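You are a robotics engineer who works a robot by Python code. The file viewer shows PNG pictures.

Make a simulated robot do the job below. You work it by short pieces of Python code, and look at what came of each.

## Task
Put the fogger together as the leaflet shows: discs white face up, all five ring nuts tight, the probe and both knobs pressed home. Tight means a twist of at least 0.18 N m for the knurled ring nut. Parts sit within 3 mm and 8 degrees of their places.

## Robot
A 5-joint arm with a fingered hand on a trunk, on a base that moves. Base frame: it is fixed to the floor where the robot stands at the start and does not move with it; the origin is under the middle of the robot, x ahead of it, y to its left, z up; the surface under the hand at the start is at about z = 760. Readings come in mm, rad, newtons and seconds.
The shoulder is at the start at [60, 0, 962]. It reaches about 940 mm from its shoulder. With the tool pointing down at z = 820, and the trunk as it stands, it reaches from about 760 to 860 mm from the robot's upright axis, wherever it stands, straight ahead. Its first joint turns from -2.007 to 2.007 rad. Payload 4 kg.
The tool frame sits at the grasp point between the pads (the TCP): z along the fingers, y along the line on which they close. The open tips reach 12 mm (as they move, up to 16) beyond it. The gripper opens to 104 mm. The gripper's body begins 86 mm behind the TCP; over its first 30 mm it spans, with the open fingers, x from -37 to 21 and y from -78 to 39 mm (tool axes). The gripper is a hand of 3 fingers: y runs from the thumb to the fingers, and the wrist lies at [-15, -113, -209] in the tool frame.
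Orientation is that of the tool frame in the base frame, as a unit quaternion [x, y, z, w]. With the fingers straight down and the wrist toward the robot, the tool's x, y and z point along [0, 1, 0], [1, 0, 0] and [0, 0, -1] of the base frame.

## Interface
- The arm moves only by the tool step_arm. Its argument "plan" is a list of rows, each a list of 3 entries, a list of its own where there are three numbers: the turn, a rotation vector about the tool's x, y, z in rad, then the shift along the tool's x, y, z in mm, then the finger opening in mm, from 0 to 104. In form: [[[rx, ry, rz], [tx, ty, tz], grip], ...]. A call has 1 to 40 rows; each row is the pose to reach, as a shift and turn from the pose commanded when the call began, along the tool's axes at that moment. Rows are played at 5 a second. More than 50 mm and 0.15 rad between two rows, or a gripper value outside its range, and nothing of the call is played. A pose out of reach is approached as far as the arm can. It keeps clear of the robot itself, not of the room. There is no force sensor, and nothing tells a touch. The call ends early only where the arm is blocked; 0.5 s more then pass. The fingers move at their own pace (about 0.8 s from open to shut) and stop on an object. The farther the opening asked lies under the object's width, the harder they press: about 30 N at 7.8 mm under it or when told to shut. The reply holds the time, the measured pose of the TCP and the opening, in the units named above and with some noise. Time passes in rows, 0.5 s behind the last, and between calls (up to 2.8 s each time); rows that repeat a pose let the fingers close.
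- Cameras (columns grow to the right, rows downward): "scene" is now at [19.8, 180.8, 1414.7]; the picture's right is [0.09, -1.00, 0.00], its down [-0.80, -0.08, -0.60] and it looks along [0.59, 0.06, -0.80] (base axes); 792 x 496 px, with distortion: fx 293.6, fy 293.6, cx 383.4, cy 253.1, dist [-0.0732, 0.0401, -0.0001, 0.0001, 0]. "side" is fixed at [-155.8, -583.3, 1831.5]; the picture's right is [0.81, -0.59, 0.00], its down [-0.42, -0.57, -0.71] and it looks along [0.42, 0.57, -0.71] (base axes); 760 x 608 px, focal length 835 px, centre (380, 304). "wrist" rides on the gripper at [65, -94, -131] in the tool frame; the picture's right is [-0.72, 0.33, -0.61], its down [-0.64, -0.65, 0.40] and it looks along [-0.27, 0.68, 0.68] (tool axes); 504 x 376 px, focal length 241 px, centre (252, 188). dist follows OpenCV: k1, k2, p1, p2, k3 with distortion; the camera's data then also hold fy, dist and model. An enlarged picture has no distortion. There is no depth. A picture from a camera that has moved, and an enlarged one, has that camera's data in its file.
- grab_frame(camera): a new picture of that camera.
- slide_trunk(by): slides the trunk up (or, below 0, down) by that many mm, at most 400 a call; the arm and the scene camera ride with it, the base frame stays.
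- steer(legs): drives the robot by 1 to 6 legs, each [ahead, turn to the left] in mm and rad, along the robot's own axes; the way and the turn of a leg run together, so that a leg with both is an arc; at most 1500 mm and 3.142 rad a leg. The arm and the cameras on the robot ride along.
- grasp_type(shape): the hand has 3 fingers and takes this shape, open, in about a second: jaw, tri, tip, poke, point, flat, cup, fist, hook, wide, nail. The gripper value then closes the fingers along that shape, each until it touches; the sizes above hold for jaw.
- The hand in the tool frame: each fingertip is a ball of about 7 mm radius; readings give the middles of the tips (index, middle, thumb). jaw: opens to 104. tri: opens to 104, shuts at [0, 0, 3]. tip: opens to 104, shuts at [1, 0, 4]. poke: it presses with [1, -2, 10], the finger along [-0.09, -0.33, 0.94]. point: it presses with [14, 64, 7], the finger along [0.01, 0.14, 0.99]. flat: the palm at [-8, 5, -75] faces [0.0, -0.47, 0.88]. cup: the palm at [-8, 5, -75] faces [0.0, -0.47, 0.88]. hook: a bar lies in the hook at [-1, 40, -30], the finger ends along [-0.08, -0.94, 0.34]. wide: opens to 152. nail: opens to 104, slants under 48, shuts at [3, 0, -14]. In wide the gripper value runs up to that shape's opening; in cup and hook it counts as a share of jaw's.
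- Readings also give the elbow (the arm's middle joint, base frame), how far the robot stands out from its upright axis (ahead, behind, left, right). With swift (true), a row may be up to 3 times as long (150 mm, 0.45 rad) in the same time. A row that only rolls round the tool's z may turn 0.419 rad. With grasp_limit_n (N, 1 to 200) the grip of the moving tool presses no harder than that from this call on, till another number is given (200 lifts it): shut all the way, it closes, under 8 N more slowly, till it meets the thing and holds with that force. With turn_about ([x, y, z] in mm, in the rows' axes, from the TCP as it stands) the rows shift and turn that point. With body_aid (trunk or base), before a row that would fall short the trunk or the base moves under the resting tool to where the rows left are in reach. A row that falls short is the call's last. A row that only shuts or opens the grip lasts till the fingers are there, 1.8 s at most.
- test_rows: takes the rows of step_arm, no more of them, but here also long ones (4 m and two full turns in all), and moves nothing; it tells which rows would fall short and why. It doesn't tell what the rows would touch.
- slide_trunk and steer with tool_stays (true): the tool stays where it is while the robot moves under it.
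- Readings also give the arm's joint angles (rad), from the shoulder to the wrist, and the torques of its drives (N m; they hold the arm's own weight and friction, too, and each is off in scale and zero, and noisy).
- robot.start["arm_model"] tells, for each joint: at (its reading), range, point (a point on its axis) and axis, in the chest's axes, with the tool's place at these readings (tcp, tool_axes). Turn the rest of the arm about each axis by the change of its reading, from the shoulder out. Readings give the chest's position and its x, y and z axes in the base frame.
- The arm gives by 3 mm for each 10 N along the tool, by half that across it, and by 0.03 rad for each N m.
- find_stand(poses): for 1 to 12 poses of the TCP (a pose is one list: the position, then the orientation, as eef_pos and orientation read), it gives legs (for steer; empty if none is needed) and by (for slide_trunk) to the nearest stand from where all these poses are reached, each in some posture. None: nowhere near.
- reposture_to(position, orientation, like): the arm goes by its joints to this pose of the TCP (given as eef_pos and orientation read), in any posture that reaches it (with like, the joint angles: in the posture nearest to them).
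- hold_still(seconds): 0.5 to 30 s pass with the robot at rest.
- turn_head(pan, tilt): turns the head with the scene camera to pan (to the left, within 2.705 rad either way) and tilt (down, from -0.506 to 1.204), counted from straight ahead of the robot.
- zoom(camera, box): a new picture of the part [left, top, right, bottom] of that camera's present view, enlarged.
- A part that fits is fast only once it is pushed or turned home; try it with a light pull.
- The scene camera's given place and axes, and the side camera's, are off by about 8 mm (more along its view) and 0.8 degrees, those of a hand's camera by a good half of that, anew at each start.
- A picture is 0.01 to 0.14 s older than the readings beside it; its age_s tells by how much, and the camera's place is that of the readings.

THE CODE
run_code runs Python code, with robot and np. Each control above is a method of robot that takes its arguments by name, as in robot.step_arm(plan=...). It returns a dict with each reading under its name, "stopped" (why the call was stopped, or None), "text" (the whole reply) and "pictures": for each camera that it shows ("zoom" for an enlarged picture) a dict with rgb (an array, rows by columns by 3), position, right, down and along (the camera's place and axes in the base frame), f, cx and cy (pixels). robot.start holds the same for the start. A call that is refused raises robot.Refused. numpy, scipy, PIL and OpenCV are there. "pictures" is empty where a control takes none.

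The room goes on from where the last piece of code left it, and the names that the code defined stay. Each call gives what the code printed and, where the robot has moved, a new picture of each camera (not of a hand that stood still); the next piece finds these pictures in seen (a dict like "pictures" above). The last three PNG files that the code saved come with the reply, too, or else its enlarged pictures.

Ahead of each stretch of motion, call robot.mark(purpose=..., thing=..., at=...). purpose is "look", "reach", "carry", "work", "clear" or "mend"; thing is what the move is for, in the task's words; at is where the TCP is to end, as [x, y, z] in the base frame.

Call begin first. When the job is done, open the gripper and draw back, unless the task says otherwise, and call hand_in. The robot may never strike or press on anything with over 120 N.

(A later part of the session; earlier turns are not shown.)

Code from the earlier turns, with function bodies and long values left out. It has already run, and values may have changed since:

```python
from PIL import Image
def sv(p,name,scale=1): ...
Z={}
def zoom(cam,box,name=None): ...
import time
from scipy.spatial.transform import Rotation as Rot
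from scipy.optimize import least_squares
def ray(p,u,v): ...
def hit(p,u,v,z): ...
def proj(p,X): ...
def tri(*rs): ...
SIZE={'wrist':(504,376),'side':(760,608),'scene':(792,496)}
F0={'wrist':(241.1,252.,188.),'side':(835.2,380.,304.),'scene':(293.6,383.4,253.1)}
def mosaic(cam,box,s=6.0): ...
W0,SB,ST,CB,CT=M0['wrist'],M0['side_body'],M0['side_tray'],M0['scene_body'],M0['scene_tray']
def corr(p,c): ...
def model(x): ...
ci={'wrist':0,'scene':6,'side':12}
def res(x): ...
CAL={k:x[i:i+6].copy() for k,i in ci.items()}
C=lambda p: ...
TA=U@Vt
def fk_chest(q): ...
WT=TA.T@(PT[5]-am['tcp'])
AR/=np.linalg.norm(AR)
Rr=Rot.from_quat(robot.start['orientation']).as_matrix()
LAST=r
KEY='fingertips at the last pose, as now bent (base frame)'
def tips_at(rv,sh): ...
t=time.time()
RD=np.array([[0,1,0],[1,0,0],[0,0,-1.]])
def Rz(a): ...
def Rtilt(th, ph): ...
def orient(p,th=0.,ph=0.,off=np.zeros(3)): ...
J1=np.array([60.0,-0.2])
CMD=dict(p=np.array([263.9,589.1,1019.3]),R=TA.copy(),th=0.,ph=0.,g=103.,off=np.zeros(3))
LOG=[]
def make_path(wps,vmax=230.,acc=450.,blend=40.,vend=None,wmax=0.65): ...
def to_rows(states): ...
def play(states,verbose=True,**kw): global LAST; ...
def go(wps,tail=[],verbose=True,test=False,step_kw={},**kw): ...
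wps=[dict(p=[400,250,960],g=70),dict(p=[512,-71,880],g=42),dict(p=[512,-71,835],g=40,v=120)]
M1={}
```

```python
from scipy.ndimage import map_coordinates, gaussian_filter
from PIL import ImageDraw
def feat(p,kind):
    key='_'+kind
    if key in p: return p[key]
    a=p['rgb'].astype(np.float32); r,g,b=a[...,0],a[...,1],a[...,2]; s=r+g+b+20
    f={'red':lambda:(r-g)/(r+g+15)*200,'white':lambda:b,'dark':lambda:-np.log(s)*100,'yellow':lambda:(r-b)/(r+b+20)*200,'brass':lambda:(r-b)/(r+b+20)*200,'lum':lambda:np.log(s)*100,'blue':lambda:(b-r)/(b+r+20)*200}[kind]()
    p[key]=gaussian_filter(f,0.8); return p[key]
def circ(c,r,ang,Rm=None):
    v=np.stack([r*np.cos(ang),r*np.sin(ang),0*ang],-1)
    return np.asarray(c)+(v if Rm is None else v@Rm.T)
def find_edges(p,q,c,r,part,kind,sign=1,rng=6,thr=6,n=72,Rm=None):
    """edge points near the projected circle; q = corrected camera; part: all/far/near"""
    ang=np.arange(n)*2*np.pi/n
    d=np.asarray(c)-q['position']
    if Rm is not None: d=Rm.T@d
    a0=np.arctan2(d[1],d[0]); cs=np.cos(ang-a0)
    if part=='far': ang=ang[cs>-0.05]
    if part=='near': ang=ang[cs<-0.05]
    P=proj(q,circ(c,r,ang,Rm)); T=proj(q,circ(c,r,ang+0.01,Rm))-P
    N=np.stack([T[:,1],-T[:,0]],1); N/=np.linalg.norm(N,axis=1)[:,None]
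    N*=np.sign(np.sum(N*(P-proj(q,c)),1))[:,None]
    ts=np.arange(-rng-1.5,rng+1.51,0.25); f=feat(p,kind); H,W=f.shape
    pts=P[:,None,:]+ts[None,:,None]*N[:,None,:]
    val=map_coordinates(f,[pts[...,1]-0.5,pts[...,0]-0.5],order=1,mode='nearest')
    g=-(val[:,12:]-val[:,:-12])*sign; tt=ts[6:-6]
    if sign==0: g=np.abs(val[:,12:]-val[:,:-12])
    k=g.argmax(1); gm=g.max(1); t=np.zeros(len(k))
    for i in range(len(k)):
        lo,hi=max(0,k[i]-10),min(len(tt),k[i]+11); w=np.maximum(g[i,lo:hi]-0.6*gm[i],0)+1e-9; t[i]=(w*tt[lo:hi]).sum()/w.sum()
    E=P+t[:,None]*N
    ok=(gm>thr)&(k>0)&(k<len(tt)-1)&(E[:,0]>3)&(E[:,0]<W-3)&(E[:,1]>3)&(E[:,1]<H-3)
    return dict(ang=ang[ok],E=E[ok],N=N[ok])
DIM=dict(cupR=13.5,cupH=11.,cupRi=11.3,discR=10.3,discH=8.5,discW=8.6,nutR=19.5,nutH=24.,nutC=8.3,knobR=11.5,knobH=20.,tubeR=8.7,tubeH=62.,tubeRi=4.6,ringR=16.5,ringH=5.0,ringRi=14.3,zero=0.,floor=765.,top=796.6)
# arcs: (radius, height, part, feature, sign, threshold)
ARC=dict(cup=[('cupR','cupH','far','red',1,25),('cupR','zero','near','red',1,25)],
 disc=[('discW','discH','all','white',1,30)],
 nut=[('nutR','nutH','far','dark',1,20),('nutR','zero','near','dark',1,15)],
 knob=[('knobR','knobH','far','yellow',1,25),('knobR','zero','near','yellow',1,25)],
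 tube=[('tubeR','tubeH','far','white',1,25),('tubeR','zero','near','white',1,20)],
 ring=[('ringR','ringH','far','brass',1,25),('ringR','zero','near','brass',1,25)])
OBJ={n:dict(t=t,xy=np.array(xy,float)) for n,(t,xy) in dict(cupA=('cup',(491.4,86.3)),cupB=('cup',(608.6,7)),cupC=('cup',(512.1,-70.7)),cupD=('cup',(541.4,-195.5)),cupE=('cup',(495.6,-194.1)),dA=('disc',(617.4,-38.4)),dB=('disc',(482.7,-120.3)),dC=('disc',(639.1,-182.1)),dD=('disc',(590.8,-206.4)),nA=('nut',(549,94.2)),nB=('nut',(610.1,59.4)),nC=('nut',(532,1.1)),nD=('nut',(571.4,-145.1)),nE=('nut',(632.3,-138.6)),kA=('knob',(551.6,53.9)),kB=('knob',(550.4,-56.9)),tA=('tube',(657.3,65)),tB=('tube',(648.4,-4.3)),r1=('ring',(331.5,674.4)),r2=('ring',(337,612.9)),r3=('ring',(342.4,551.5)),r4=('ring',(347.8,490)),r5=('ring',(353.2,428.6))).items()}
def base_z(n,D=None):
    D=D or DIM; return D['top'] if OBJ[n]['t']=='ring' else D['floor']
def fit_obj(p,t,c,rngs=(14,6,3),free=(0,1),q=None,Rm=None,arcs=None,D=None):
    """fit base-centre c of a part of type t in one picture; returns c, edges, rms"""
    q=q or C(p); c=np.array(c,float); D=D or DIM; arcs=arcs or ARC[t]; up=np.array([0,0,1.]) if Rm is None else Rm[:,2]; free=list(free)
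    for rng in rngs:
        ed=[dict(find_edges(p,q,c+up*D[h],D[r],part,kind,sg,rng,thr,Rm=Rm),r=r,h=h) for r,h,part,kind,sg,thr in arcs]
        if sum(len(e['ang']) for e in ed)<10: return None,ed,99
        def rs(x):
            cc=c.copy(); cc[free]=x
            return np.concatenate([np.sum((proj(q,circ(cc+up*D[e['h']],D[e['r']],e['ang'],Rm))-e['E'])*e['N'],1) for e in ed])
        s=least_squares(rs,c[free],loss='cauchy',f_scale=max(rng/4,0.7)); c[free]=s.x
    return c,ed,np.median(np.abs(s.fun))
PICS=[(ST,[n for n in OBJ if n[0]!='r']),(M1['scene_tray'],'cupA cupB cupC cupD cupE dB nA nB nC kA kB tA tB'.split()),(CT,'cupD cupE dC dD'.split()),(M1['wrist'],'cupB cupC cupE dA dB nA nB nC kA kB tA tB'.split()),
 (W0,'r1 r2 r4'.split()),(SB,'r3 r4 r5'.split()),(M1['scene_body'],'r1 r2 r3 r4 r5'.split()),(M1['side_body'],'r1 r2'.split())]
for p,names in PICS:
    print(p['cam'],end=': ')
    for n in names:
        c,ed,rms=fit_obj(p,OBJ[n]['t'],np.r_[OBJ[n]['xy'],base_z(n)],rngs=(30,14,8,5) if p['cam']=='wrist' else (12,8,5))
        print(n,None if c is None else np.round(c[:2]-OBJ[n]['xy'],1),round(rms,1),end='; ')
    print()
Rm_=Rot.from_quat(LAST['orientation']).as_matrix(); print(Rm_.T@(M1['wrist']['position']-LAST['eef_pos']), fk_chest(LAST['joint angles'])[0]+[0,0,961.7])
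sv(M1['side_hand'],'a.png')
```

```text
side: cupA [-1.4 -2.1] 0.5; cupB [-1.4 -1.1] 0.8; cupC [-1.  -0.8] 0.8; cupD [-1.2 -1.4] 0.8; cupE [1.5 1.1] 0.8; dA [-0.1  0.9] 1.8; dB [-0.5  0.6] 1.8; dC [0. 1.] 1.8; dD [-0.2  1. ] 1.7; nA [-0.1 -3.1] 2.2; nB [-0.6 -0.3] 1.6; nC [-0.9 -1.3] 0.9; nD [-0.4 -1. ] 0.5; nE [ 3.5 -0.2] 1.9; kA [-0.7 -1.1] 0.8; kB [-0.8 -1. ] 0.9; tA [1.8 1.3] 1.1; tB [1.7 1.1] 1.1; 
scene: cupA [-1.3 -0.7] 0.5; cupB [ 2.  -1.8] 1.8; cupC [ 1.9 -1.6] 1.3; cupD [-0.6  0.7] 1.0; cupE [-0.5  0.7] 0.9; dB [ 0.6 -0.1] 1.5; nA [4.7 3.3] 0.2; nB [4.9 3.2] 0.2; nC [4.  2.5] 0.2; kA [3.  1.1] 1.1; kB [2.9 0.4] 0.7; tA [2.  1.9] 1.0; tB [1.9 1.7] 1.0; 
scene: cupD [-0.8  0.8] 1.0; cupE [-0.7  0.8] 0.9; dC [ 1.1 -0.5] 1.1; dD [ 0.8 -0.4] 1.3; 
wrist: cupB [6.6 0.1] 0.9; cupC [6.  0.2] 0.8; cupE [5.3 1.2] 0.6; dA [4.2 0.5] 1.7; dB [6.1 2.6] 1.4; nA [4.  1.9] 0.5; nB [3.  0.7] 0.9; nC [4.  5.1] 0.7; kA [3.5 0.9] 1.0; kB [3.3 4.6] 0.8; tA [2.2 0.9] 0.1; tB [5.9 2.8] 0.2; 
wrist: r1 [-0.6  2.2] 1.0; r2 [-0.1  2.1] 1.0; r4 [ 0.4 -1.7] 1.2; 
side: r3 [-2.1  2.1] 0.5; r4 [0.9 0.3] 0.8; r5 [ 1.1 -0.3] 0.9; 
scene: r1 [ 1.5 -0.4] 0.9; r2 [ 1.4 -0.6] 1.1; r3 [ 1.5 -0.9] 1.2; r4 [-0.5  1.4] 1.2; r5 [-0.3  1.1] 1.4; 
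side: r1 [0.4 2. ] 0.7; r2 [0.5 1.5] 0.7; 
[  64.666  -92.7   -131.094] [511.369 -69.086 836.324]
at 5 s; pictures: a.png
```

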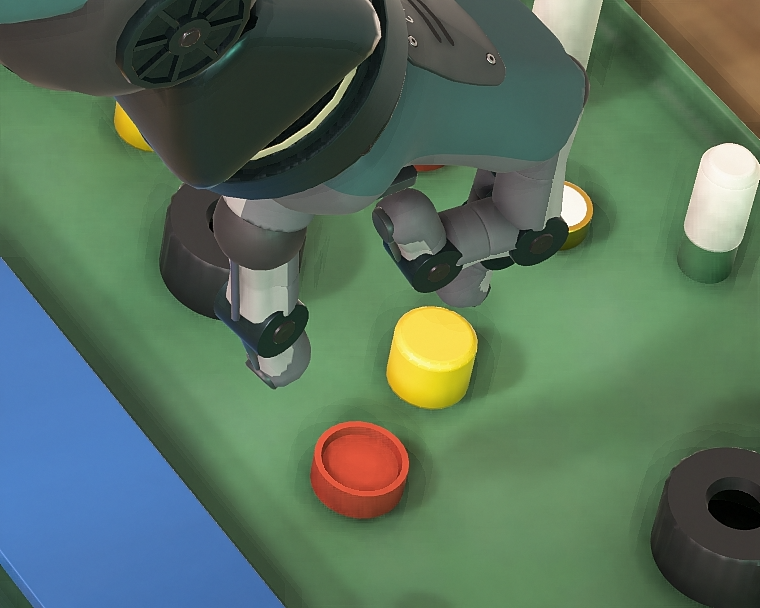

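```python
BAPTS=[(W0,'pLt',657,359),(W0,'cFL',401,391),(W0,'cBL',688,468),(W0,'sock',662,1263),(W0,'tab',259,246),(W0,'nail',500,1185),
(CB,'pLt',146,215),(CB,'cFL',192,404),(CB,'cBL',298,197),(CB,'cFR',1119,410),(CB,'tab',72,526),(CB,'nail',291,247),(Z['body'],'sock',331,218),(Z['body'],'cFR',393,530),
(ST,'hL',173,356),(ST,'hR',921,1301),(M1['scene_tray'],'hL',104,458),(M1['scene_tray'],'hR',939,613),(ST,'b1',237,300),(ST,'b2',73,371),(ST,'b3',853,1383),(ST,'b4',1037,1288),(M1['scene_tray'],'b1',91,406),(M1['scene_tray'],'b2',72,505),(M1['scene_tray'],'b3',973,676),(M1['scene_tray'],'b4',957,562),
(ST,'tAt',856,73),(M1['scene_tray'],'tAt',239,78),(M1['wrist'],'tAt',633,62),(ST,'tBt',1010,231),(M1['scene_tray'],'tBt',388,101),(M1['wrist'],'tBt',871,286)]
FP={n:np.array(v,float) for n,v in dict(pLt=(327,721,874),cFL=(289,731,797),cBL=(387,739,797),cFR=(322,366,797),sock=(391,525,811),tab=(248,780,761),nail=(239,530,1019),hL=(458,122,786),hR=(415,-214,786),b1=(480,130,786),b2=(440,135,786),b3=(390,-220,786),b4=(435,-225,786),tAt=(657,65,828),tBt=(648,-4,828)).items()}
def collect(rng):
    out=[]
    for ip,(p,names) in enumerate(PICS):
        q=C(p)
        for n in names:
            t=OBJ[n]['t']
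            if rng>4:
                c,ed,rms=fit_obj(p,t,np.r_[OBJ[n]['xy'],base_z(n)],rngs=(rng*2,rng,rng*0.7))
            else:
                c=np.r_[OBJ[n]['xy'],base_z(n)]
                ed=[dict(find_edges(p,q,c+[0,0,DIM[h]],DIM[r],part,kind,sg,rng,thr),r=r,h=h) for r,h,part,kind,sg,thr in ARC[t]]
            for e in ed:
                if len(e['ang'])>3: out.append((ip,n,e))
    return out
def ba(ED,fs=1.0,dn=None):
    dn=dn or [k for k in DIM if k not in('zero','cupRi','nutC','tubeRi','ringRi','discR')]; on=list(OBJ); fn=list(FP)
    x0=np.r_[CAL['wrist'],CAL['scene'],CAL['side'],[DIM[k] for k in dn],np.ravel([OBJ[n]['xy'] for n in on]),np.ravel([FP[n] for n in fn])]
    def un(x):
        cal={k:x[i:i+6] for k,i in ci.items()}; i=18; D=dict(DIM); D.update(zip(dn,x[i:i+len(dn)])); i+=len(dn)
        xy=dict(zip(on,x[i:i+2*len(on)].reshape(-1,2))); i+=2*len(on); return cal,D,xy,dict(zip(fn,x[i:].reshape(-1,3)))
    def rs(x):
        cal,D,xy,fp=un(x); Q={}
        def cq(p):
            if id(p) not in Q: Q[id(p)]=corr({k:p[k] for k in('position','right','down','along','f','cx','cy')},cal[p['cam']])
            return Q[id(p)]
        r=[np.sum((proj(cq(PICS[ip][0]),circ(np.r_[xy[n],base_z(n,D)+D[e['h']]],D[e['r']],e['ang']))-e['E'])*e['N'],1) for ip,n,e in ED]
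        r=np.concatenate(r); r=np.sign(r)*fs*np.sqrt(np.log1p((r/fs)**2))/2.5
        pr=[(proj(cq(p),fp[n])-[u,v])/1.5 for p,n,u,v in BAPTS]
        pr+=[cal['wrist']/np.r_[[.005]*3,[3]*3],cal['scene']/np.r_[[.008]*3,[6]*3],cal['side']/np.r_[[.008]*3,[6]*3]]
        pr+=[np.array([(fp[k][2]-D['top'])/0.7 for k in('cFL','cBL','cFR')]+[(fp[k][2]-D['floor']-D['tubeH'])/0.3 for k in('tAt','tBt')]+[(D['discH']-8.5)/3]),(fp['tAt'][:2]-xy['tA'])/.3,(fp['tBt'][:2]-xy['tB'])/.3]
        return np.r_[r,np.concatenate(pr)]
    s=least_squares(rs,x0,x_scale='jac',max_nfev=15); cal,D,xy,fp=un(s.x)
    CAL.update(cal); DIM.update(D); FP.update(fp)
    for n in on: OBJ[n]['xy']=xy[n]
    return s
t=time.time()
for rng,fs in [(10,3),(6,1.5),(3,0.7)]:
    ED=collect(rng); s=ba(ED,fs); print(round(s.cost,1),len(s.fun),time.time()-t)
print(CAL); print({k:round(float(v),2) for k,v in DIM.items()})
print({n:np.round(o['xy'],1).tolist() for n,o in OBJ.items()}); print({n:np.round(v,1).tolist() for n,v in FP.items()})
sd=np.sqrt(np.diag(np.linalg.inv(s.jac.T@s.jac))); print(sd[:18].reshape(3,6),sd[18:40])
```

```text
133.3 3349 20.740583419799805
62.0 4149 39.43161487579346
46.4 4149 55.7327938079834
{'wrist': array([-0.004, -0.002, -0.   ,  1.383,  2.078,  0.432]), 'scene': array([ 0.002, -0.016, -0.   , 10.547, -1.063,  0.788]), 'side': array([ 0.007, -0.005, -0.002, -1.221, -0.651, -1.014])}
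{'cupR': 12.28, 'cupH': 10.04, 'cupRi': 11.3, 'discR': 10.3, 'discH': 8.51, 'discW': 7.85, 'nutR': 18.99, 'nutH': 19.04, 'nutC': 8.3, 'knobR': 11.06, 'knobH': 16.42, 'tubeR': 9.06, 'tubeH': 60.0, 'tubeRi': 4.6, 'ringR': 14.96, 'ringH': 5.92, 'ringRi': 14.3, 'zero': 0.0, 'floor': 763.13, 'top': 795.55}
{'cupA': [497.6, 83.9], 'cupB': [615.4, 5.7], 'cupC': [518.6, -72.2], 'cupD': [547.8, -197.7], 'cupE': [501.8, -196.5], 'dA': [623.9, -39.8], 'dB': [488.0, -122.4], 'dC': [645.6, -183.9], 'dD': [596.8, -208.3], 'nA': [558.5, 96.3], 'nB': [620.0, 61.6], 'nC': [540.8, 2.2], 'nD': [580.4, -145.3], 'nE': [642.2, -138.4], 'kA': [559.6, 54.0], 'kB': [558.3, -57.5], 'tA': [666.3, 65.8], 'tB': [657.2, -3.9], 'r1': [334.9, 675.1], 'r2': [340.5, 613.0], 'r3': [346.2, 551.0], 'r4': [351.7, 489.0], 'r5': [357.4, 427.0]}
{'pLt': [330.4, 720.5, 873.5], 'cFL': [292.3, 730.5, 795.5], 'cBL': [390.6, 740.5, 795.3], 'cFR': [326.0, 363.3, 794.9], 'sock': [396.2, 524.2, 809.5], 'tab': [251.8, 783.7, 756.6], 'nail': [242.4, 528.8, 1017.6], 'hL': [464.9, 122.3, 783.9], 'hR': [421.2, -216.3, 783.4], 'b1': [493.2, 128.7, 783.1], 'b2': [439.6, 135.2, 782.8], 'b3': [393.1, -222.5, 783.1], 'b4': [446.3, -229.8, 783.1], 'tAt': [666.2, 65.8, 823.0], 'tBt': [657.1, -3.9, 823.0]}
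[[0.002 0.002 0.002 1.886 1.516 2.261]
 [0.001 0.002 0.002 1.048 1.786 2.056]
 [0.001 0.002 0.002 2.531 2.687 3.65 ]] [0.072 0.208 0.163 0.044 0.111 0.29  0.087 0.28  0.089 0.289 0.08  0.217 2.819 2.936 1.622 1.627 2.077 1.98  1.825 1.774 2.106 2.016]
at 5 s; pictures: none, as the robot has not moved
```

```python
def camR(p):
    R=np.stack([p['right'],p['down'],p['along']],1); U,_,Vt=np.linalg.svd(R); return U@Vt
RM=Rot.from_matrix([TA.T@camR(W0), Rot.from_quat(LAST['orientation']).as_matrix().T@camR(M1['wrist'])])
print(RM.as_matrix(), (RM[0].inv()*RM[1]).as_rotvec())
RMNT=RM.mean().as_matrix(); PMNT=np.array([65,-94,-131.])
def toolpose(p):
    R=camR(p)@RMNT.T; return p['position']-R@PMNT,R
print(toolpose(W0)[0],toolpose(M1['wrist'])[0])
def overlay(p,curves=[],pts=[],box=None,k=1,name=None):
    im=Image.fromarray(p['rgb']); 
    if box is None: box=(0,0,im.width,im.height)
    box=[int(b) for b in box]; im=im.crop(box)
    if k!=1: im=im.resize((int(im.width*k),int(im.height*k)),Image.BICUBIC)
    d=ImageDraw.Draw(im)
    for P,col in curves:
        for u,v in (np.asarray(P)-box[:2])*k: d.point((u,v),fill=col)
    for P,col in pts:
        for u,v in (np.atleast_2d(P)-box[:2])*k: d.ellipse((u-1.5,v-1.5,u+0.5,v+0.5),fill=col)
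    if name: im.save(name)
    return im
def hcat(ims,name):
    W=sum(i.width for i in ims); H=max(i.height for i in ims); o=Image.new('RGB',(W,H)); x=0
    for i in ims: o.paste(i,(x,0)); x+=i.width
    o.save(name)
AA=np.arange(120)*2*np.pi/120
def sph(q,c,r,ang=AA):
    u=np.asarray(c)-q['position']; d=np.linalg.norm(u); u/=d
    e1=q['right']-u*(q['right']@u); e1/=np.linalg.norm(e1); e2=np.cross(u,e1)
    return proj(q,c-u*r*r/d+r*np.sqrt(1-r*r/d/d)*(np.cos(ang)[:,None]*e1+np.sin(ang)[:,None]*e2))
tp,tR=toolpose(M1['wrist']); FT=np.array(LAST['fingertips'])
ims=[]
for p,k,h in [(M1['wrist'],2,(190,190)),(M1['side_hand'],2,(170,100)),(M1['scene_tray'],4,(50,50))]:
    q=C(p); cs=[tp+tR@FT[i] for i in (0,2)]; m=proj(q,np.mean(cs,0)) if p['cam']!='scene' else proj(q,cs[1])
    ims.append(overlay(p,pts=[(sph(q,c,7)[::4],'yellow') for c in cs],box=(m[0]-h[0],m[1]-h[1],m[0]+h[0],m[1]+h[1]),k=k))
hcat(ims,'a.png')
```

```text
[[[-0.719 -0.641 -0.27 ]
  [ 0.326 -0.654  0.683]
  [-0.614  0.402  0.679]]

 [[-0.721 -0.639 -0.269]
  [ 0.326 -0.655  0.682]
  [-0.612  0.404  0.681]]] [-0.001 -0.002  0.003]
[ 264.76   589.672 1019.964] [512.426 -68.209 835.939]
at 5 s; pictures: a.png
```

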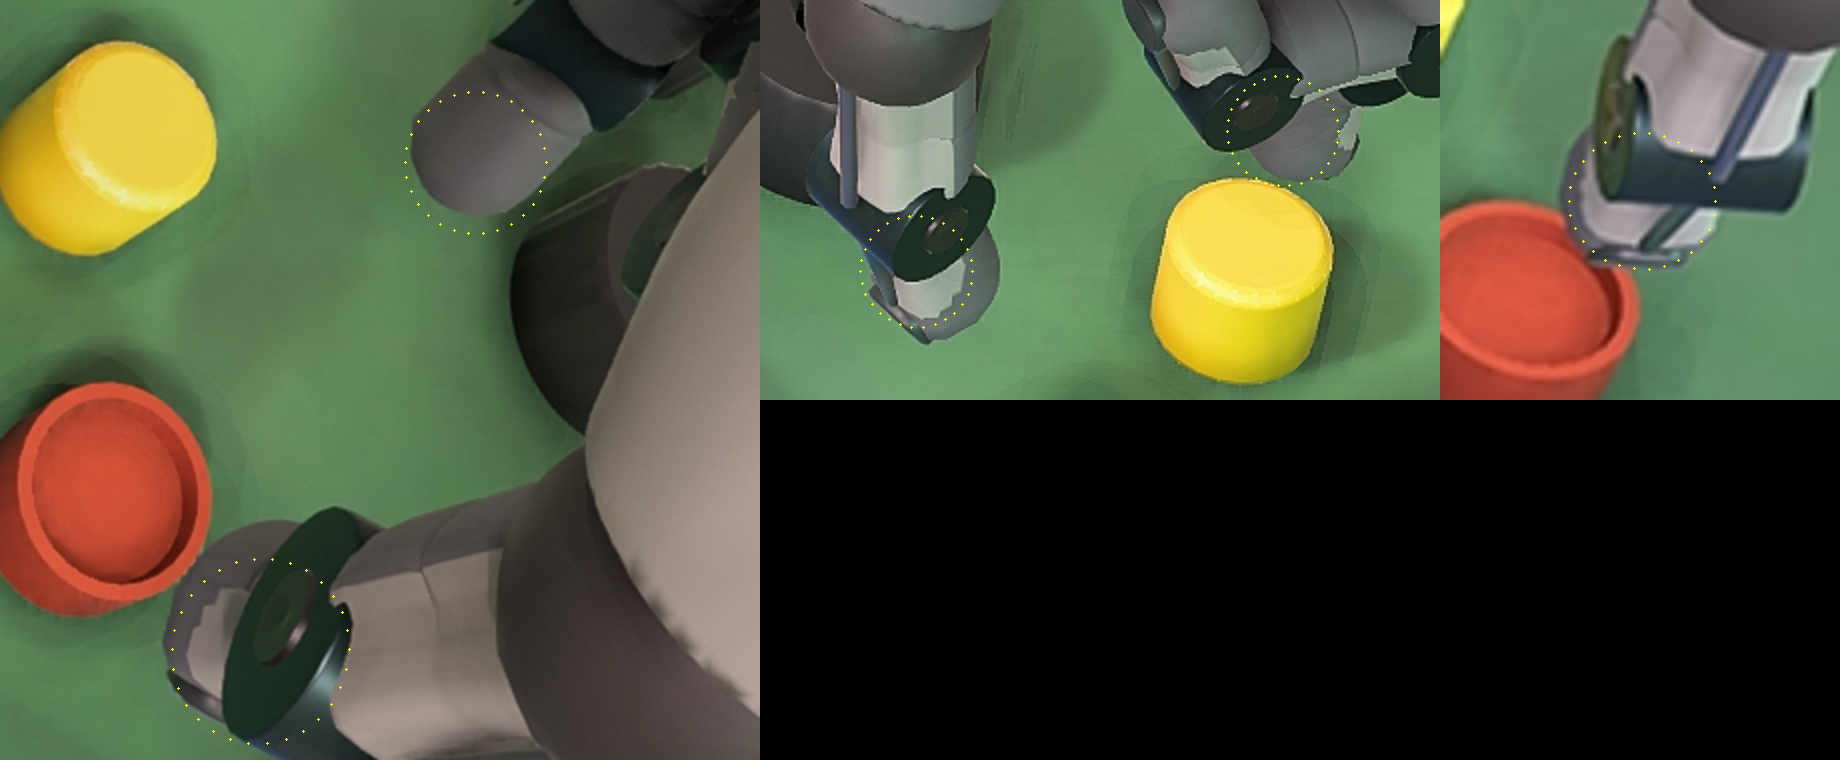

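```python
def ng(p):
    a=p['rgb'].astype(np.float32); r,g,b=a[...,0],a[...,1],a[...,2]
    p['_ng']=gaussian_filter(-(g-(r+b)/2)/(r+g+b+20)*600,0.8)
def sph_edges(p,c,r,a0,a1,rng=14):
    ng(p); q=C(p); ang=np.radians(np.linspace(a0,a1,24)); P=sph(q,c,r,ang); m=proj(q,c); N=P-m; N/=np.linalg.norm(N,axis=1)[:,None]
    ts=np.arange(-rng,rng,0.25); pts=P[:,None]+ts[None,:,None]*N[:,None]
    v=map_coordinates(p['_ng'],[pts[...,1]-.5,pts[...,0]-.5],order=1); g=v[:,:-12]-v[:,12:]; k=g.argmax(1); ok=g.max(1)>20
    return dict(ang=ang[ok],E=(P+ts[6:-6][k][:,None]*N)[ok],N=N[ok])
SPH=[]
for p,i,a0,a1,rng in [(M1['wrist'],0,60,200,14),(M1['wrist'],2,190,265,22),(M1['side_hand'],0,50,140,14),(M1['side_hand'],2,-10,60,18)]:
    c=tp+tR@FT[i]; SPH.append([p,c,f'R{i}',sph_edges(p,c,7,a0,a1,rng),a0,a1])
DIM.update(R0=6.8,R2=7.5)
def ba(ED,fs=1.0,dn=None,extra=None):
    dn=dn or [k for k in DIM if k not in('zero','cupRi','nutC','tubeRi','ringRi','discR')]; on=list(OBJ); fn=list(FP)
    x0=np.r_[CAL['wrist'],CAL['scene'],CAL['side'],[DIM[k] for k in dn],np.ravel([OBJ[n]['xy'] for n in on]),np.ravel([FP[n] for n in fn])]
    def un(x):
        cal={k:x[i:i+6] for k,i in ci.items()}; i=18; D=dict(DIM); D.update(zip(dn,x[i:i+len(dn)])); i+=len(dn)
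        xy=dict(zip(on,x[i:i+2*len(on)].reshape(-1,2))); i+=2*len(on); return cal,D,xy,dict(zip(fn,x[i:].reshape(-1,3)))
    def rs(x):
        cal,D,xy,fp=un(x); Q={}
        def cq(p):
            if id(p) not in Q: Q[id(p)]=corr({k:p[k] for k in('position','right','down','along','f','cx','cy')},cal[p['cam']])
            return Q[id(p)]
        r=[np.sum((proj(cq(PICS[ip][0]),circ(np.r_[xy[n],base_z(n,D)+D[e['h']]],D[e['r']],e['ang']))-e['E'])*e['N'],1) for ip,n,e in ED]
        r+=[np.sum((sph(cq(p),c,D[rn],e['ang'])-e['E'])*e['N'],1) for p,c,rn,e,_,_ in SPH]
        r=np.concatenate(r); r=np.sign(r)*fs*np.sqrt(np.log1p((r/fs)**2))/2.5
        pr=[(proj(cq(p),fp[n])-[u,v])/1.5 for p,n,u,v in BAPTS]
        pr+=[cal['wrist']/np.r_[[.005]*3,[3]*3],cal['scene']/np.r_[[.008]*3,[6]*3],cal['side']/np.r_[[.008]*3,[6]*3]]
        pr+=[np.array([(fp[k][2]-D['top'])/0.7 for k in('cFL','cBL','cFR')]+[(fp[k][2]-D['floor']-D['tubeH'])/0.3 for k in('tAt','tBt')]+[(D['discH']-8.5)/3,(D['R0']-6.8)/.5,(D['R2']-7.3)/.5]),(fp['tAt'][:2]-xy['tA'])/.3,(fp['tBt'][:2]-xy['tB'])/.3]
        return np.r_[r,np.concatenate(pr)]
    s=least_squares(rs,x0,x_scale='jac',max_nfev=15); cal,D,xy,fp=un(s.x)
    CAL.update(cal); DIM.update(D); FP.update(fp)
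    for n in on: OBJ[n]['xy']=xy[n]
    return s
for fs in (4,1.0):
    ED=collect(3); s=ba(ED,fs); print(round(s.cost,1))
    for S_ in SPH: S_[3]=sph_edges(S_[0],S_[1],DIM[S_[2]],S_[4],S_[5],8)
def report():
    print(CAL); print({k:round(float(v),2) for k,v in DIM.items()})
    print({n:np.round(o['xy'],1).tolist() for n,o in OBJ.items()}); print({n:np.round(v,1).tolist() for n,v in FP.items()})
report()
print([np.round(np.sum((sph(C(p),c,DIM[rn],e['ang'])-e['E'])*e['N'],1)[::3],1) for p,c,rn,e,_,_ in SPH])
def boost(p,box,k=1,gam=0.55):
    im=overlay(p,box=box,k=k); return Image.fromarray((255*(np.asarray(im)/255.)**gam).astype(np.uint8))
boost(M1['scene_tray'],(30,380,1010,740),1.5).save('a.png')
boost(zoom('wrist',[0,300,110,376]),None).save('b.png')
```

```text
74.5
57.4
{'wrist': array([-0.005, -0.002,  0.001,  0.942,  3.421, -1.243]), 'scene': array([ 0.001, -0.016,  0.001, 11.012, -0.256,  2.114]), 'side': array([ 0.007, -0.004, -0.001, -2.584, -0.186,  3.671])}
{'cupR': 12.23, 'cupH': 9.98, 'cupRi': 11.3, 'discR': 10.3, 'discH': 8.45, 'discW': 7.81, 'nutR': 18.85, 'nutH': 19.09, 'nutC': 8.3, 'knobR': 11.0, 'knobH': 16.36, 'tubeR': 9.01, 'tubeH': 59.73, 'tubeRi': 4.6, 'ringR': 14.89, 'ringH': 5.9, 'ringRi': 14.3, 'zero': 0.0, 'floor': 764.39, 'top': 797.28, 'R0': 6.84, 'R2': 7.98}
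{'cupA': [495.2, 83.9], 'cupB': [612.3, 5.9], 'cupC': [515.9, -71.5], 'cupD': [544.8, -196.4], 'cupE': [499.0, -195.2], 'dA': [620.7, -39.4], 'dB': [485.4, -121.4], 'dC': [642.1, -182.8], 'dD': [593.6, -207.1], 'nA': [555.7, 96.1], 'nB': [616.9, 61.6], 'nC': [538.0, 2.5], 'nD': [577.2, -144.3], 'nE': [638.7, -137.6], 'kA': [556.8, 54.0], 'kB': [555.4, -56.9], 'tA': [663.0, 65.6], 'tB': [653.8, -3.7], 'r1': [333.6, 672.1], 'r2': [339.1, 610.3], 'r3': [344.6, 548.6], 'r4': [350.2, 486.8], 'r5': [355.7, 425.1]}
{'pLt': [329.5, 717.8, 874.3], 'cFL': [291.2, 727.3, 797.2], 'cBL': [389.1, 737.2, 797.0], 'cFR': [324.4, 361.8, 796.6], 'sock': [394.4, 521.9, 811.2], 'tab': [250.9, 780.3, 758.6], 'nail': [241.6, 526.7, 1018.0], 'hL': [462.5, 122.1, 785.2], 'hR': [418.8, -214.9, 784.6], 'b1': [490.7, 128.4, 784.4], 'b2': [437.3, 134.9, 784.2], 'b3': [390.8, -221.0, 784.3], 'b4': [443.8, -228.4, 784.2], 'tAt': [662.9, 65.6, 824.0], 'tBt': [653.7, -3.7, 824.0]}
[array([ 0. ,  0.3, -0.2,  0. , -0.7, -0.2,  0. ,  0.3]), array([ 0. , -0.3,  0.5, -0.3,  0. , -1. ]), array([-1.5, -0.3,  0.7,  1.5,  0.7,  0.5,  0. , -0.5]), array([-0.5,  0.2,  0. ,  0. ,  0.3,  0.2,  0. , -0.8])]
at 5 s; pictures: a.png, b.png
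```

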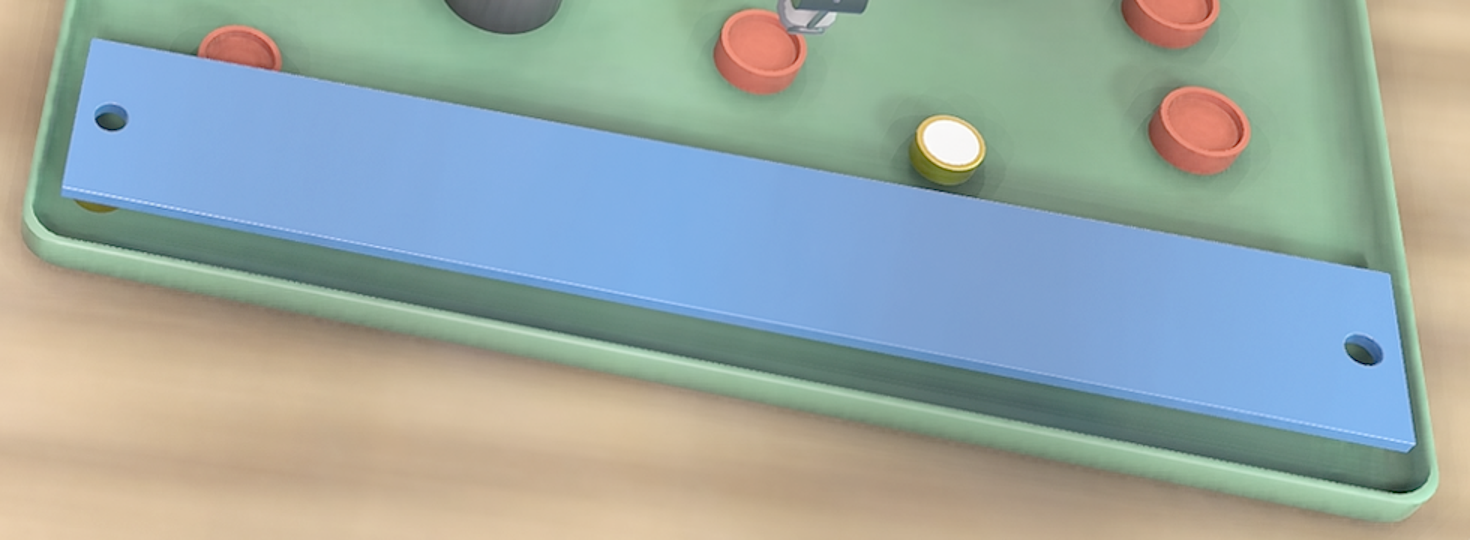

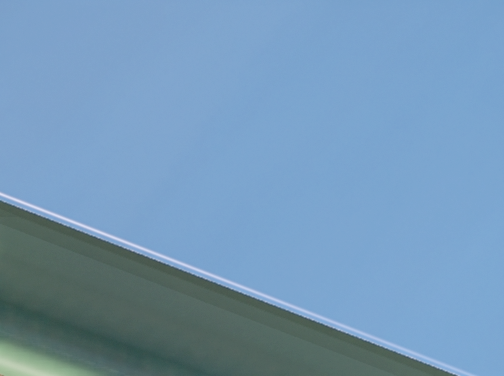

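```python
def in_tool(p,u,v,xpl,tp=tp,tR=tR):
    o,d=ray(C(p),u,v); o=tR.T@(o-tp); d=tR.T@d; return o+d*(xpl-o[0])/d[0]
Wm,Sh=M1['wrist'],M1['side_hand']
for xp in (8,10):
    print(xp,'thumb IP',in_tool(Wm,927,1005,xp),in_tool(Sh,288,330,-xp))
print('thumb MCP',tR.T@(tri(ray(C(Wm),1135,1005),ray(C(Sh),260,224))[0]-tp))
print('index DIP',in_tool(Wm,1052,690,10),'PIP',in_tool(Wm,1130,607,11.5),'MCP',in_tool(Wm,1345,555,6))
print('mid DIP',in_tool(Sh,437,272,-18),'PIP',in_tool(Sh,541,243,-19),'tip',in_tool(Sh,405,215,-9.7))
t0,R0_=toolpose(W0)
print('open thumb IP',in_tool(W0,595,948,9,t0,R0_),'index DIP',in_tool(W0,873,205,14.5,t0,R0_),'PIP',in_tool(W0,968,143,15.5,t0,R0_))
# tray rim and hidden disc
SCt=M1['scene_tray']
for n,a,b in [('FL',(33,385),(50,520)),('BL',(815,58),(145,96)),('FR',(840,1437),(980,712))]: print(n,tri(ray(C(ST),*a),ray(C(SCt),*b)))
for u,v in [(200,556),(800,682)]: print('front rim',hit(C(SCt),u,v,774))
for u,v in [(75,370),(110,200)]: print('left rim',hit(C(SCt),u,v,774))
print('dE near edge',hit(C(SCt),94,520,DIM['floor']))
```

```text
8 thumb IP [  8.    -36.091 -15.853] [ -8.    -33.44  -17.791]
10 thumb IP [ 10.    -38.319 -20.082] [-10.    -35.161 -20.971]
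thumb MCP [  1.474 -40.202 -52.11 ]
index DIP [ 10.     31.519 -14.025] PIP [ 11.5    40.879 -33.262] MCP [  6.     24.418 -76.592]
mid DIP [-18.      1.206 -33.368] PIP [-19.     31.906 -29.8  ] tip [ -9.7    -5.366 -49.578]
open thumb IP [  9.    -52.712 -17.188] index DIP [ 14.5    50.263 -13.416] PIP [ 15.5    45.182 -34.461]
FL (array([431.606, 143.395, 776.727]), [np.float64(2.12428592790286), np.float64(2.1242859279029696)])
BL (array([694.172, 106.285, 779.249]), [np.float64(0.2455131317660902), np.float64(0.2455131317662275)])
FR (array([ 382.325, -226.168,  774.128]), [np.float64(1.2117064985333719), np.float64(1.2117064985335453)])
front rim [423.913  79.703 774.   ]
front rim [ 387.672 -158.375  774.   ]
left rim [518.093 135.592 774.   ]
left rim [625.248 122.108 774.   ]
dE near edge [443.929 124.021 764.392]
at 5 s; pictures: none, as the robot has not moved
```

```python
def wpose():
    p=robot.grab_frame(camera='wrist')['pictures']['wrist']; p['cam']='wrist'; return toolpose(p)+(p,)
def status():
    tp,tR,p=wpose(); LOG[-1]['tp']=tp; LOG[-1]['tR']=tR
    print('  TCP',tp,'err',tp-CMD['p'],'in tool',CMD['R'].T@(tp-CMD['p']),'rot',Rot.from_matrix(CMD['R'].T@tR).as_rotvec(),'q',LAST['joint angles'])
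    return tp,tR,p
def shot(cam,X,s=6.,ref=None):
    """one enlarged picture centred on world point X"""
    W,H=SIZE[cam]; f0,cx0,cy0=F0[cam]
    if ref is None: ref=robot.grab_frame(camera=cam)['pictures'][cam]
    ref=dict(ref); ref['cam']=cam; u,v=proj(C(ref),X)
    if cam=='scene':
        x,y=(u-cx0)/f0,(v-cy0)/f0; r2=x*x+y*y; k=1-0.0732*r2+0.0401*r2*r2; u,v=cx0+f0*x*k,cy0+f0*y*k
    tw,th=W/s,H/s; l=min(max(u-tw/2,0),W-tw); t=min(max(v-th/2,0),H-th)
    p=robot.zoom(camera=cam,box=[float(l),float(t),float(l+tw),float(t+th)])['pictures']['zoom']; p['cam']=cam; return p
c=np.r_[OBJ['cupC']['xy'],DIM['floor']]
r=go([dict(p=[c[0]-0.5,c[1]-1.2,790],g=34)],vmax=100)
tp,tR,pw=status()
M2=dict(w=shot('wrist',c+[0,0,12],4,pw),s=shot('side',c+[0,0,15]),c=shot('scene',c+[0,0,15]))
for k,p in M2.items(): print(k,fit_obj(p,'cup',c)[::2])
FT=np.array(LAST['fingertips']); ims=[]
for p,h in [(M2['w'],(190,185)),(M2['s'],(150,185))]:
    q=C(p); m=proj(q,c+[0,0,12])
    ims.append(overlay(p,pts=[(sph(q,tp+tR@FT[i],DIM[f'R{i}'])[::4],'yellow') for i in (0,2)]+[(proj(q,circ(c+[0,0,h_],12.25,AA[::4])),'cyan') for h_ in (0,10)],box=(m[0]-h[0],m[1]-h[1],m[0]+h[0],m[1]+h[1]),k=1.5))
hcat(ims,'a.png')
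```

```text
n=4 t=6.6 cmd=[515.398 -72.71  790.   ] err=[-0.698  0.11   2.3  ] rot=[ 0.002  0.001 -0.001] w=31.1 tips=[1.1, 24.4, 3.9],[0.7, -24.6, 2.8] tq=[0.46, -11.33, 2.59, -5.63, 0.01, -0.83, 0.25] chest=961.7
  TCP [515.979 -71.069 791.942] err [0.581 1.641 1.942] in tool [ 1.721  0.26  -1.942] rot [-0.002  0.    -0.002] q [0.19, 0.264, 0.0, 2.307, 0.0, -0.073, 0.0]
w (array([515.165, -71.514, 764.392]), np.float64(0.26730197244710563))
s (array([515.89 , -71.424, 764.392]), np.float64(0.181057497800064))
c (array([515.826, -71.684, 764.392]), np.float64(0.23482364217006693))
at 7 s; pictures: scene, wrist, side, a.png
```

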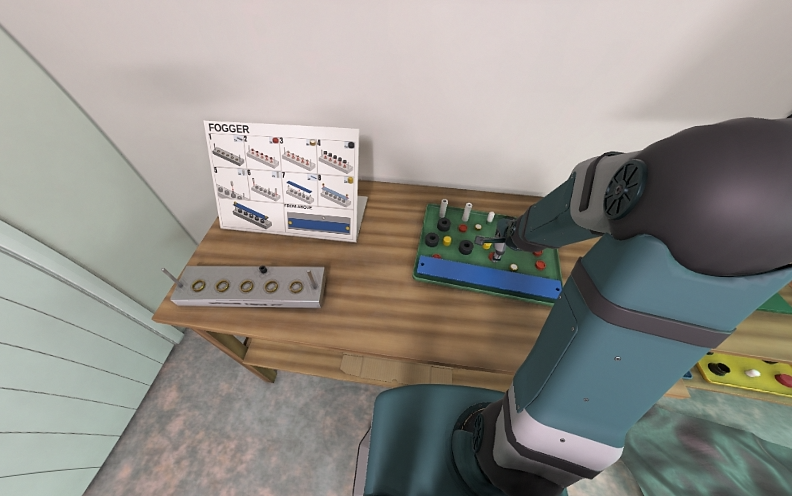

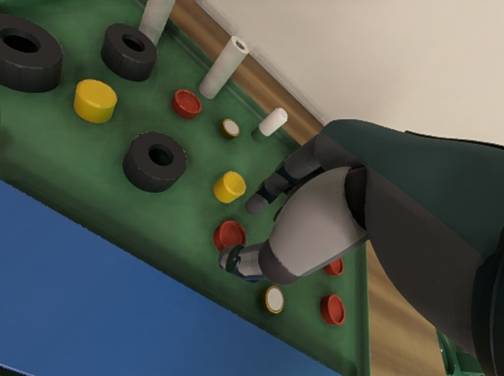

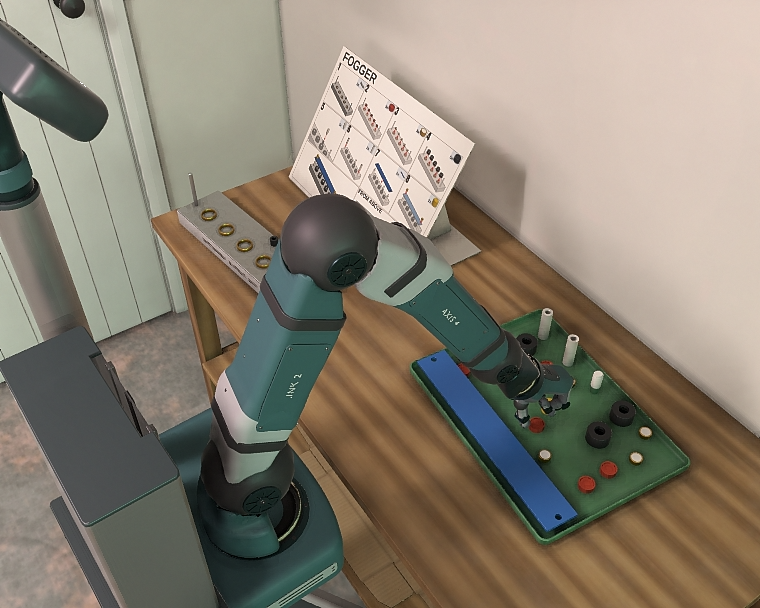

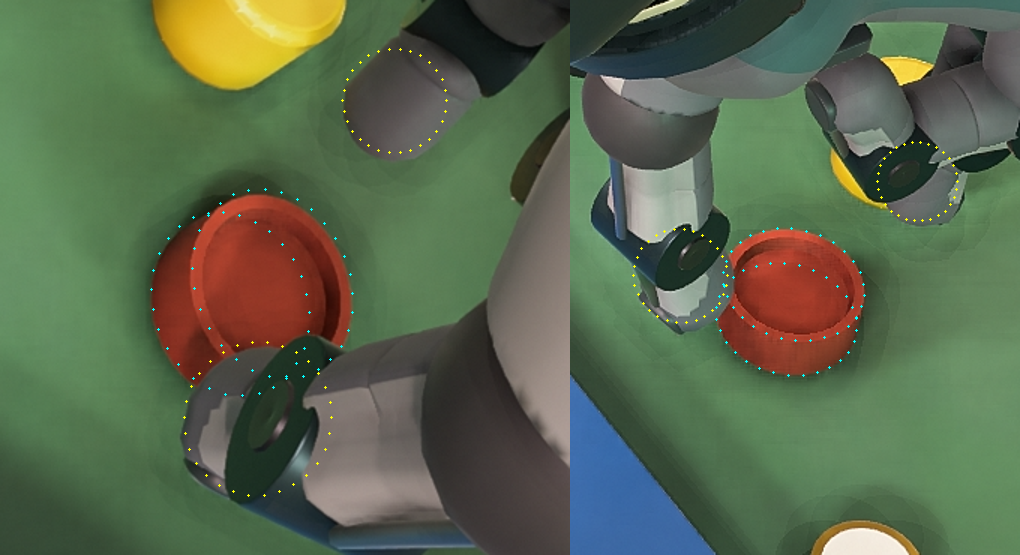

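```python
r=go([dict(p=[515.2,-72.9,775.3],g=34)],vmax=60,tail=[34,0],step_kw=dict(grasp_limit_n=8))
tp,tR,pw=status()
def look_tray(c,t,hgt=12,name='a.png',R=None,H=None):
    M=dict(w=shot('wrist',c+[0,0,hgt],4,pw),s=shot('side',c+[0,0,hgt]),c=shot('scene',c+[0,0,hgt]))
    fits={k:fit_obj(p,t,c) for k,p in M.items()}
    print({k:(None if f[0] is None else np.round(f[0],2).tolist(),round(f[2],2)) for k,f in fits.items()})
    FT=np.array(LAST['fingertips']); ims=[]
    for k,h in [('w',(150,150)),('s',(130,150))]:
        p=M[k]; q=C(p); m=proj(q,c+[0,0,hgt])
        ims.append(overlay(p,pts=[(sph(q,tp+tR@FT[i],DIM[f'R{i}'])[::4],'yellow') for i in (0,2)]+[(proj(q,circ(c+[0,0,h_],DIM[t+'R'],AA[::4])),'cyan') for h_ in (0,DIM[t+'H'])],box=(m[0]-h[0],m[1]-h[1],m[0]+h[0],m[1]+h[1]),k=1.4))
    hcat(ims,name); return M
M3=look_tray(c,'cup')
```

```text
n=4 t=8.7 cmd=[515.2 -72.9 775.3] err=[-1.   0.8  2.1] rot=[ 0.002  0.001 -0.001] w=18.2 tips=[1.4, 15.9, 4.2],[-0.3, -18.5, 3.2] tq=[1.08, -11.97, 3.16, -5.56, 0.06, -0.82, 0.15] chest=961.7
  TCP [515.892 -72.914 778.056] err [ 0.692 -0.014  2.756] in tool [ 0.117  0.682 -2.756] rot [-0.001  0.    -0.001] q [0.192, 0.304, 0.0, 2.314, 0.0, -0.12, -0.002]
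{'w': ([516.29, -72.9, 764.39], np.float64(0.41)), 's': ([515.21, -70.68, 764.39], np.float64(0.23)), 'c': ([515.48, -71.19, 764.39], np.float64(0.26))}
at 9 s; pictures: scene, wrist, side, a.png
```

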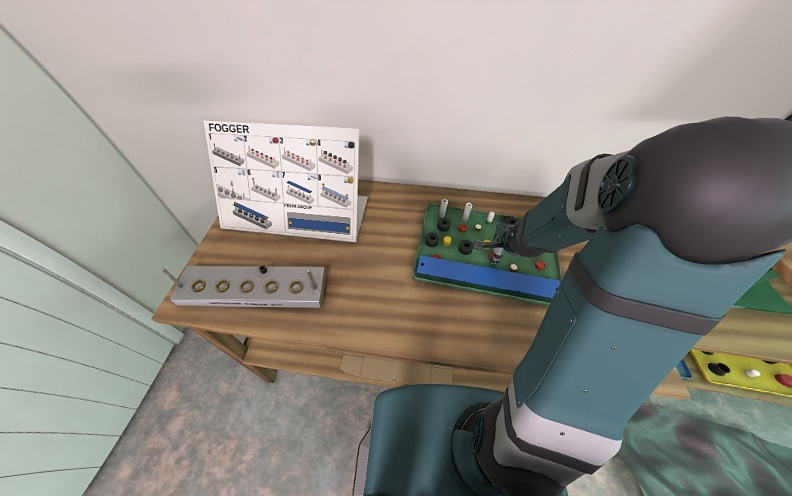

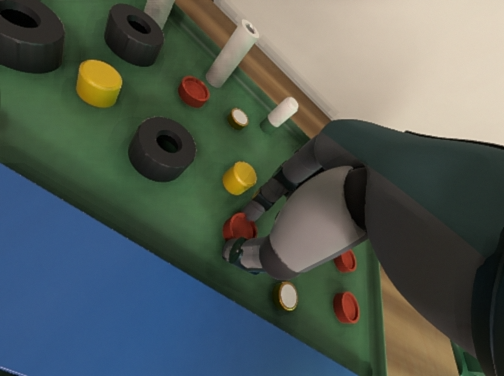

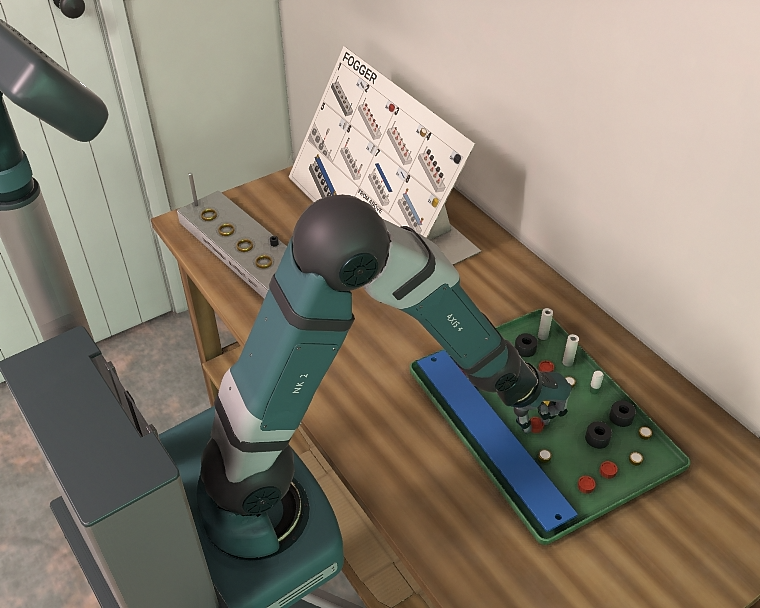

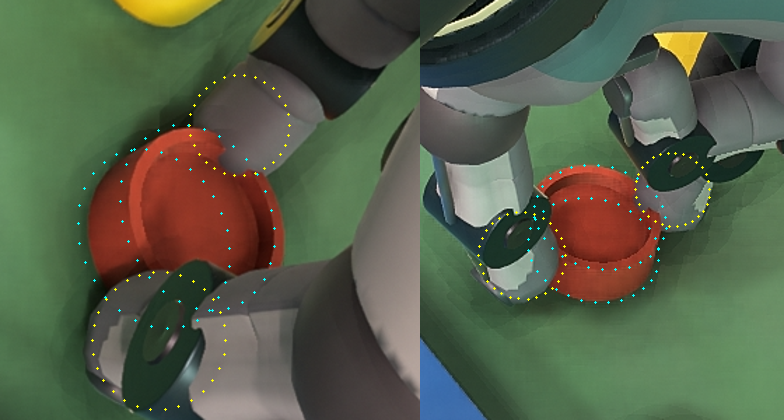

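```python
g=np.r_[OBJ['r3']['xy'],DIM['top']]
robot.mark(purpose='carry',thing='red cup',at=[float(g[0]),float(g[1]),813])
CMD['g']=0.
r=go([dict(p=[515.2,-72.9,850],v=150,b=45),dict(p=[420,330,925],b=90),dict(p=[g[0]-1.5,g[1]+0.5,915],b=50),dict(p=[g[0]-1.5,g[1]+0.5,821],v=130)])
tp,tR,pw=status()
X=g+[0,0,14]
M4=dict(w=shot('wrist',X,4,pw),s=shot('side',X),c=shot('scene',X))
hcat([Image.fromarray(M4['w']['rgb']),overlay(M4['c'],box=(250,100,550,400),k=1.25)],'a.png')
```

```text
n=22 t=13.6 cmd=[343.147 549.12  821.   ] err=[ 0.053 -0.42   0.6  ] rot=[0.    0.002 0.005] w=17.8 tips=[-0.1, 15.2, 4.6],[-0.3, -18.5, 3.2] tq=[0.95, -17.53, 2.56, -7.08, 0.04, -0.83, 0.22] chest=961.7
  TCP [343.892 550.266 823.158] err [0.745 1.146 2.158] in tool [-0.104  1.363 -2.158] rot [-0.003  0.002  0.002] q [-1.07, 0.55, 0.0, 1.724, 0.0, 0.222, 0.003]
at 14 s; pictures: scene, wrist, side, a.png
```

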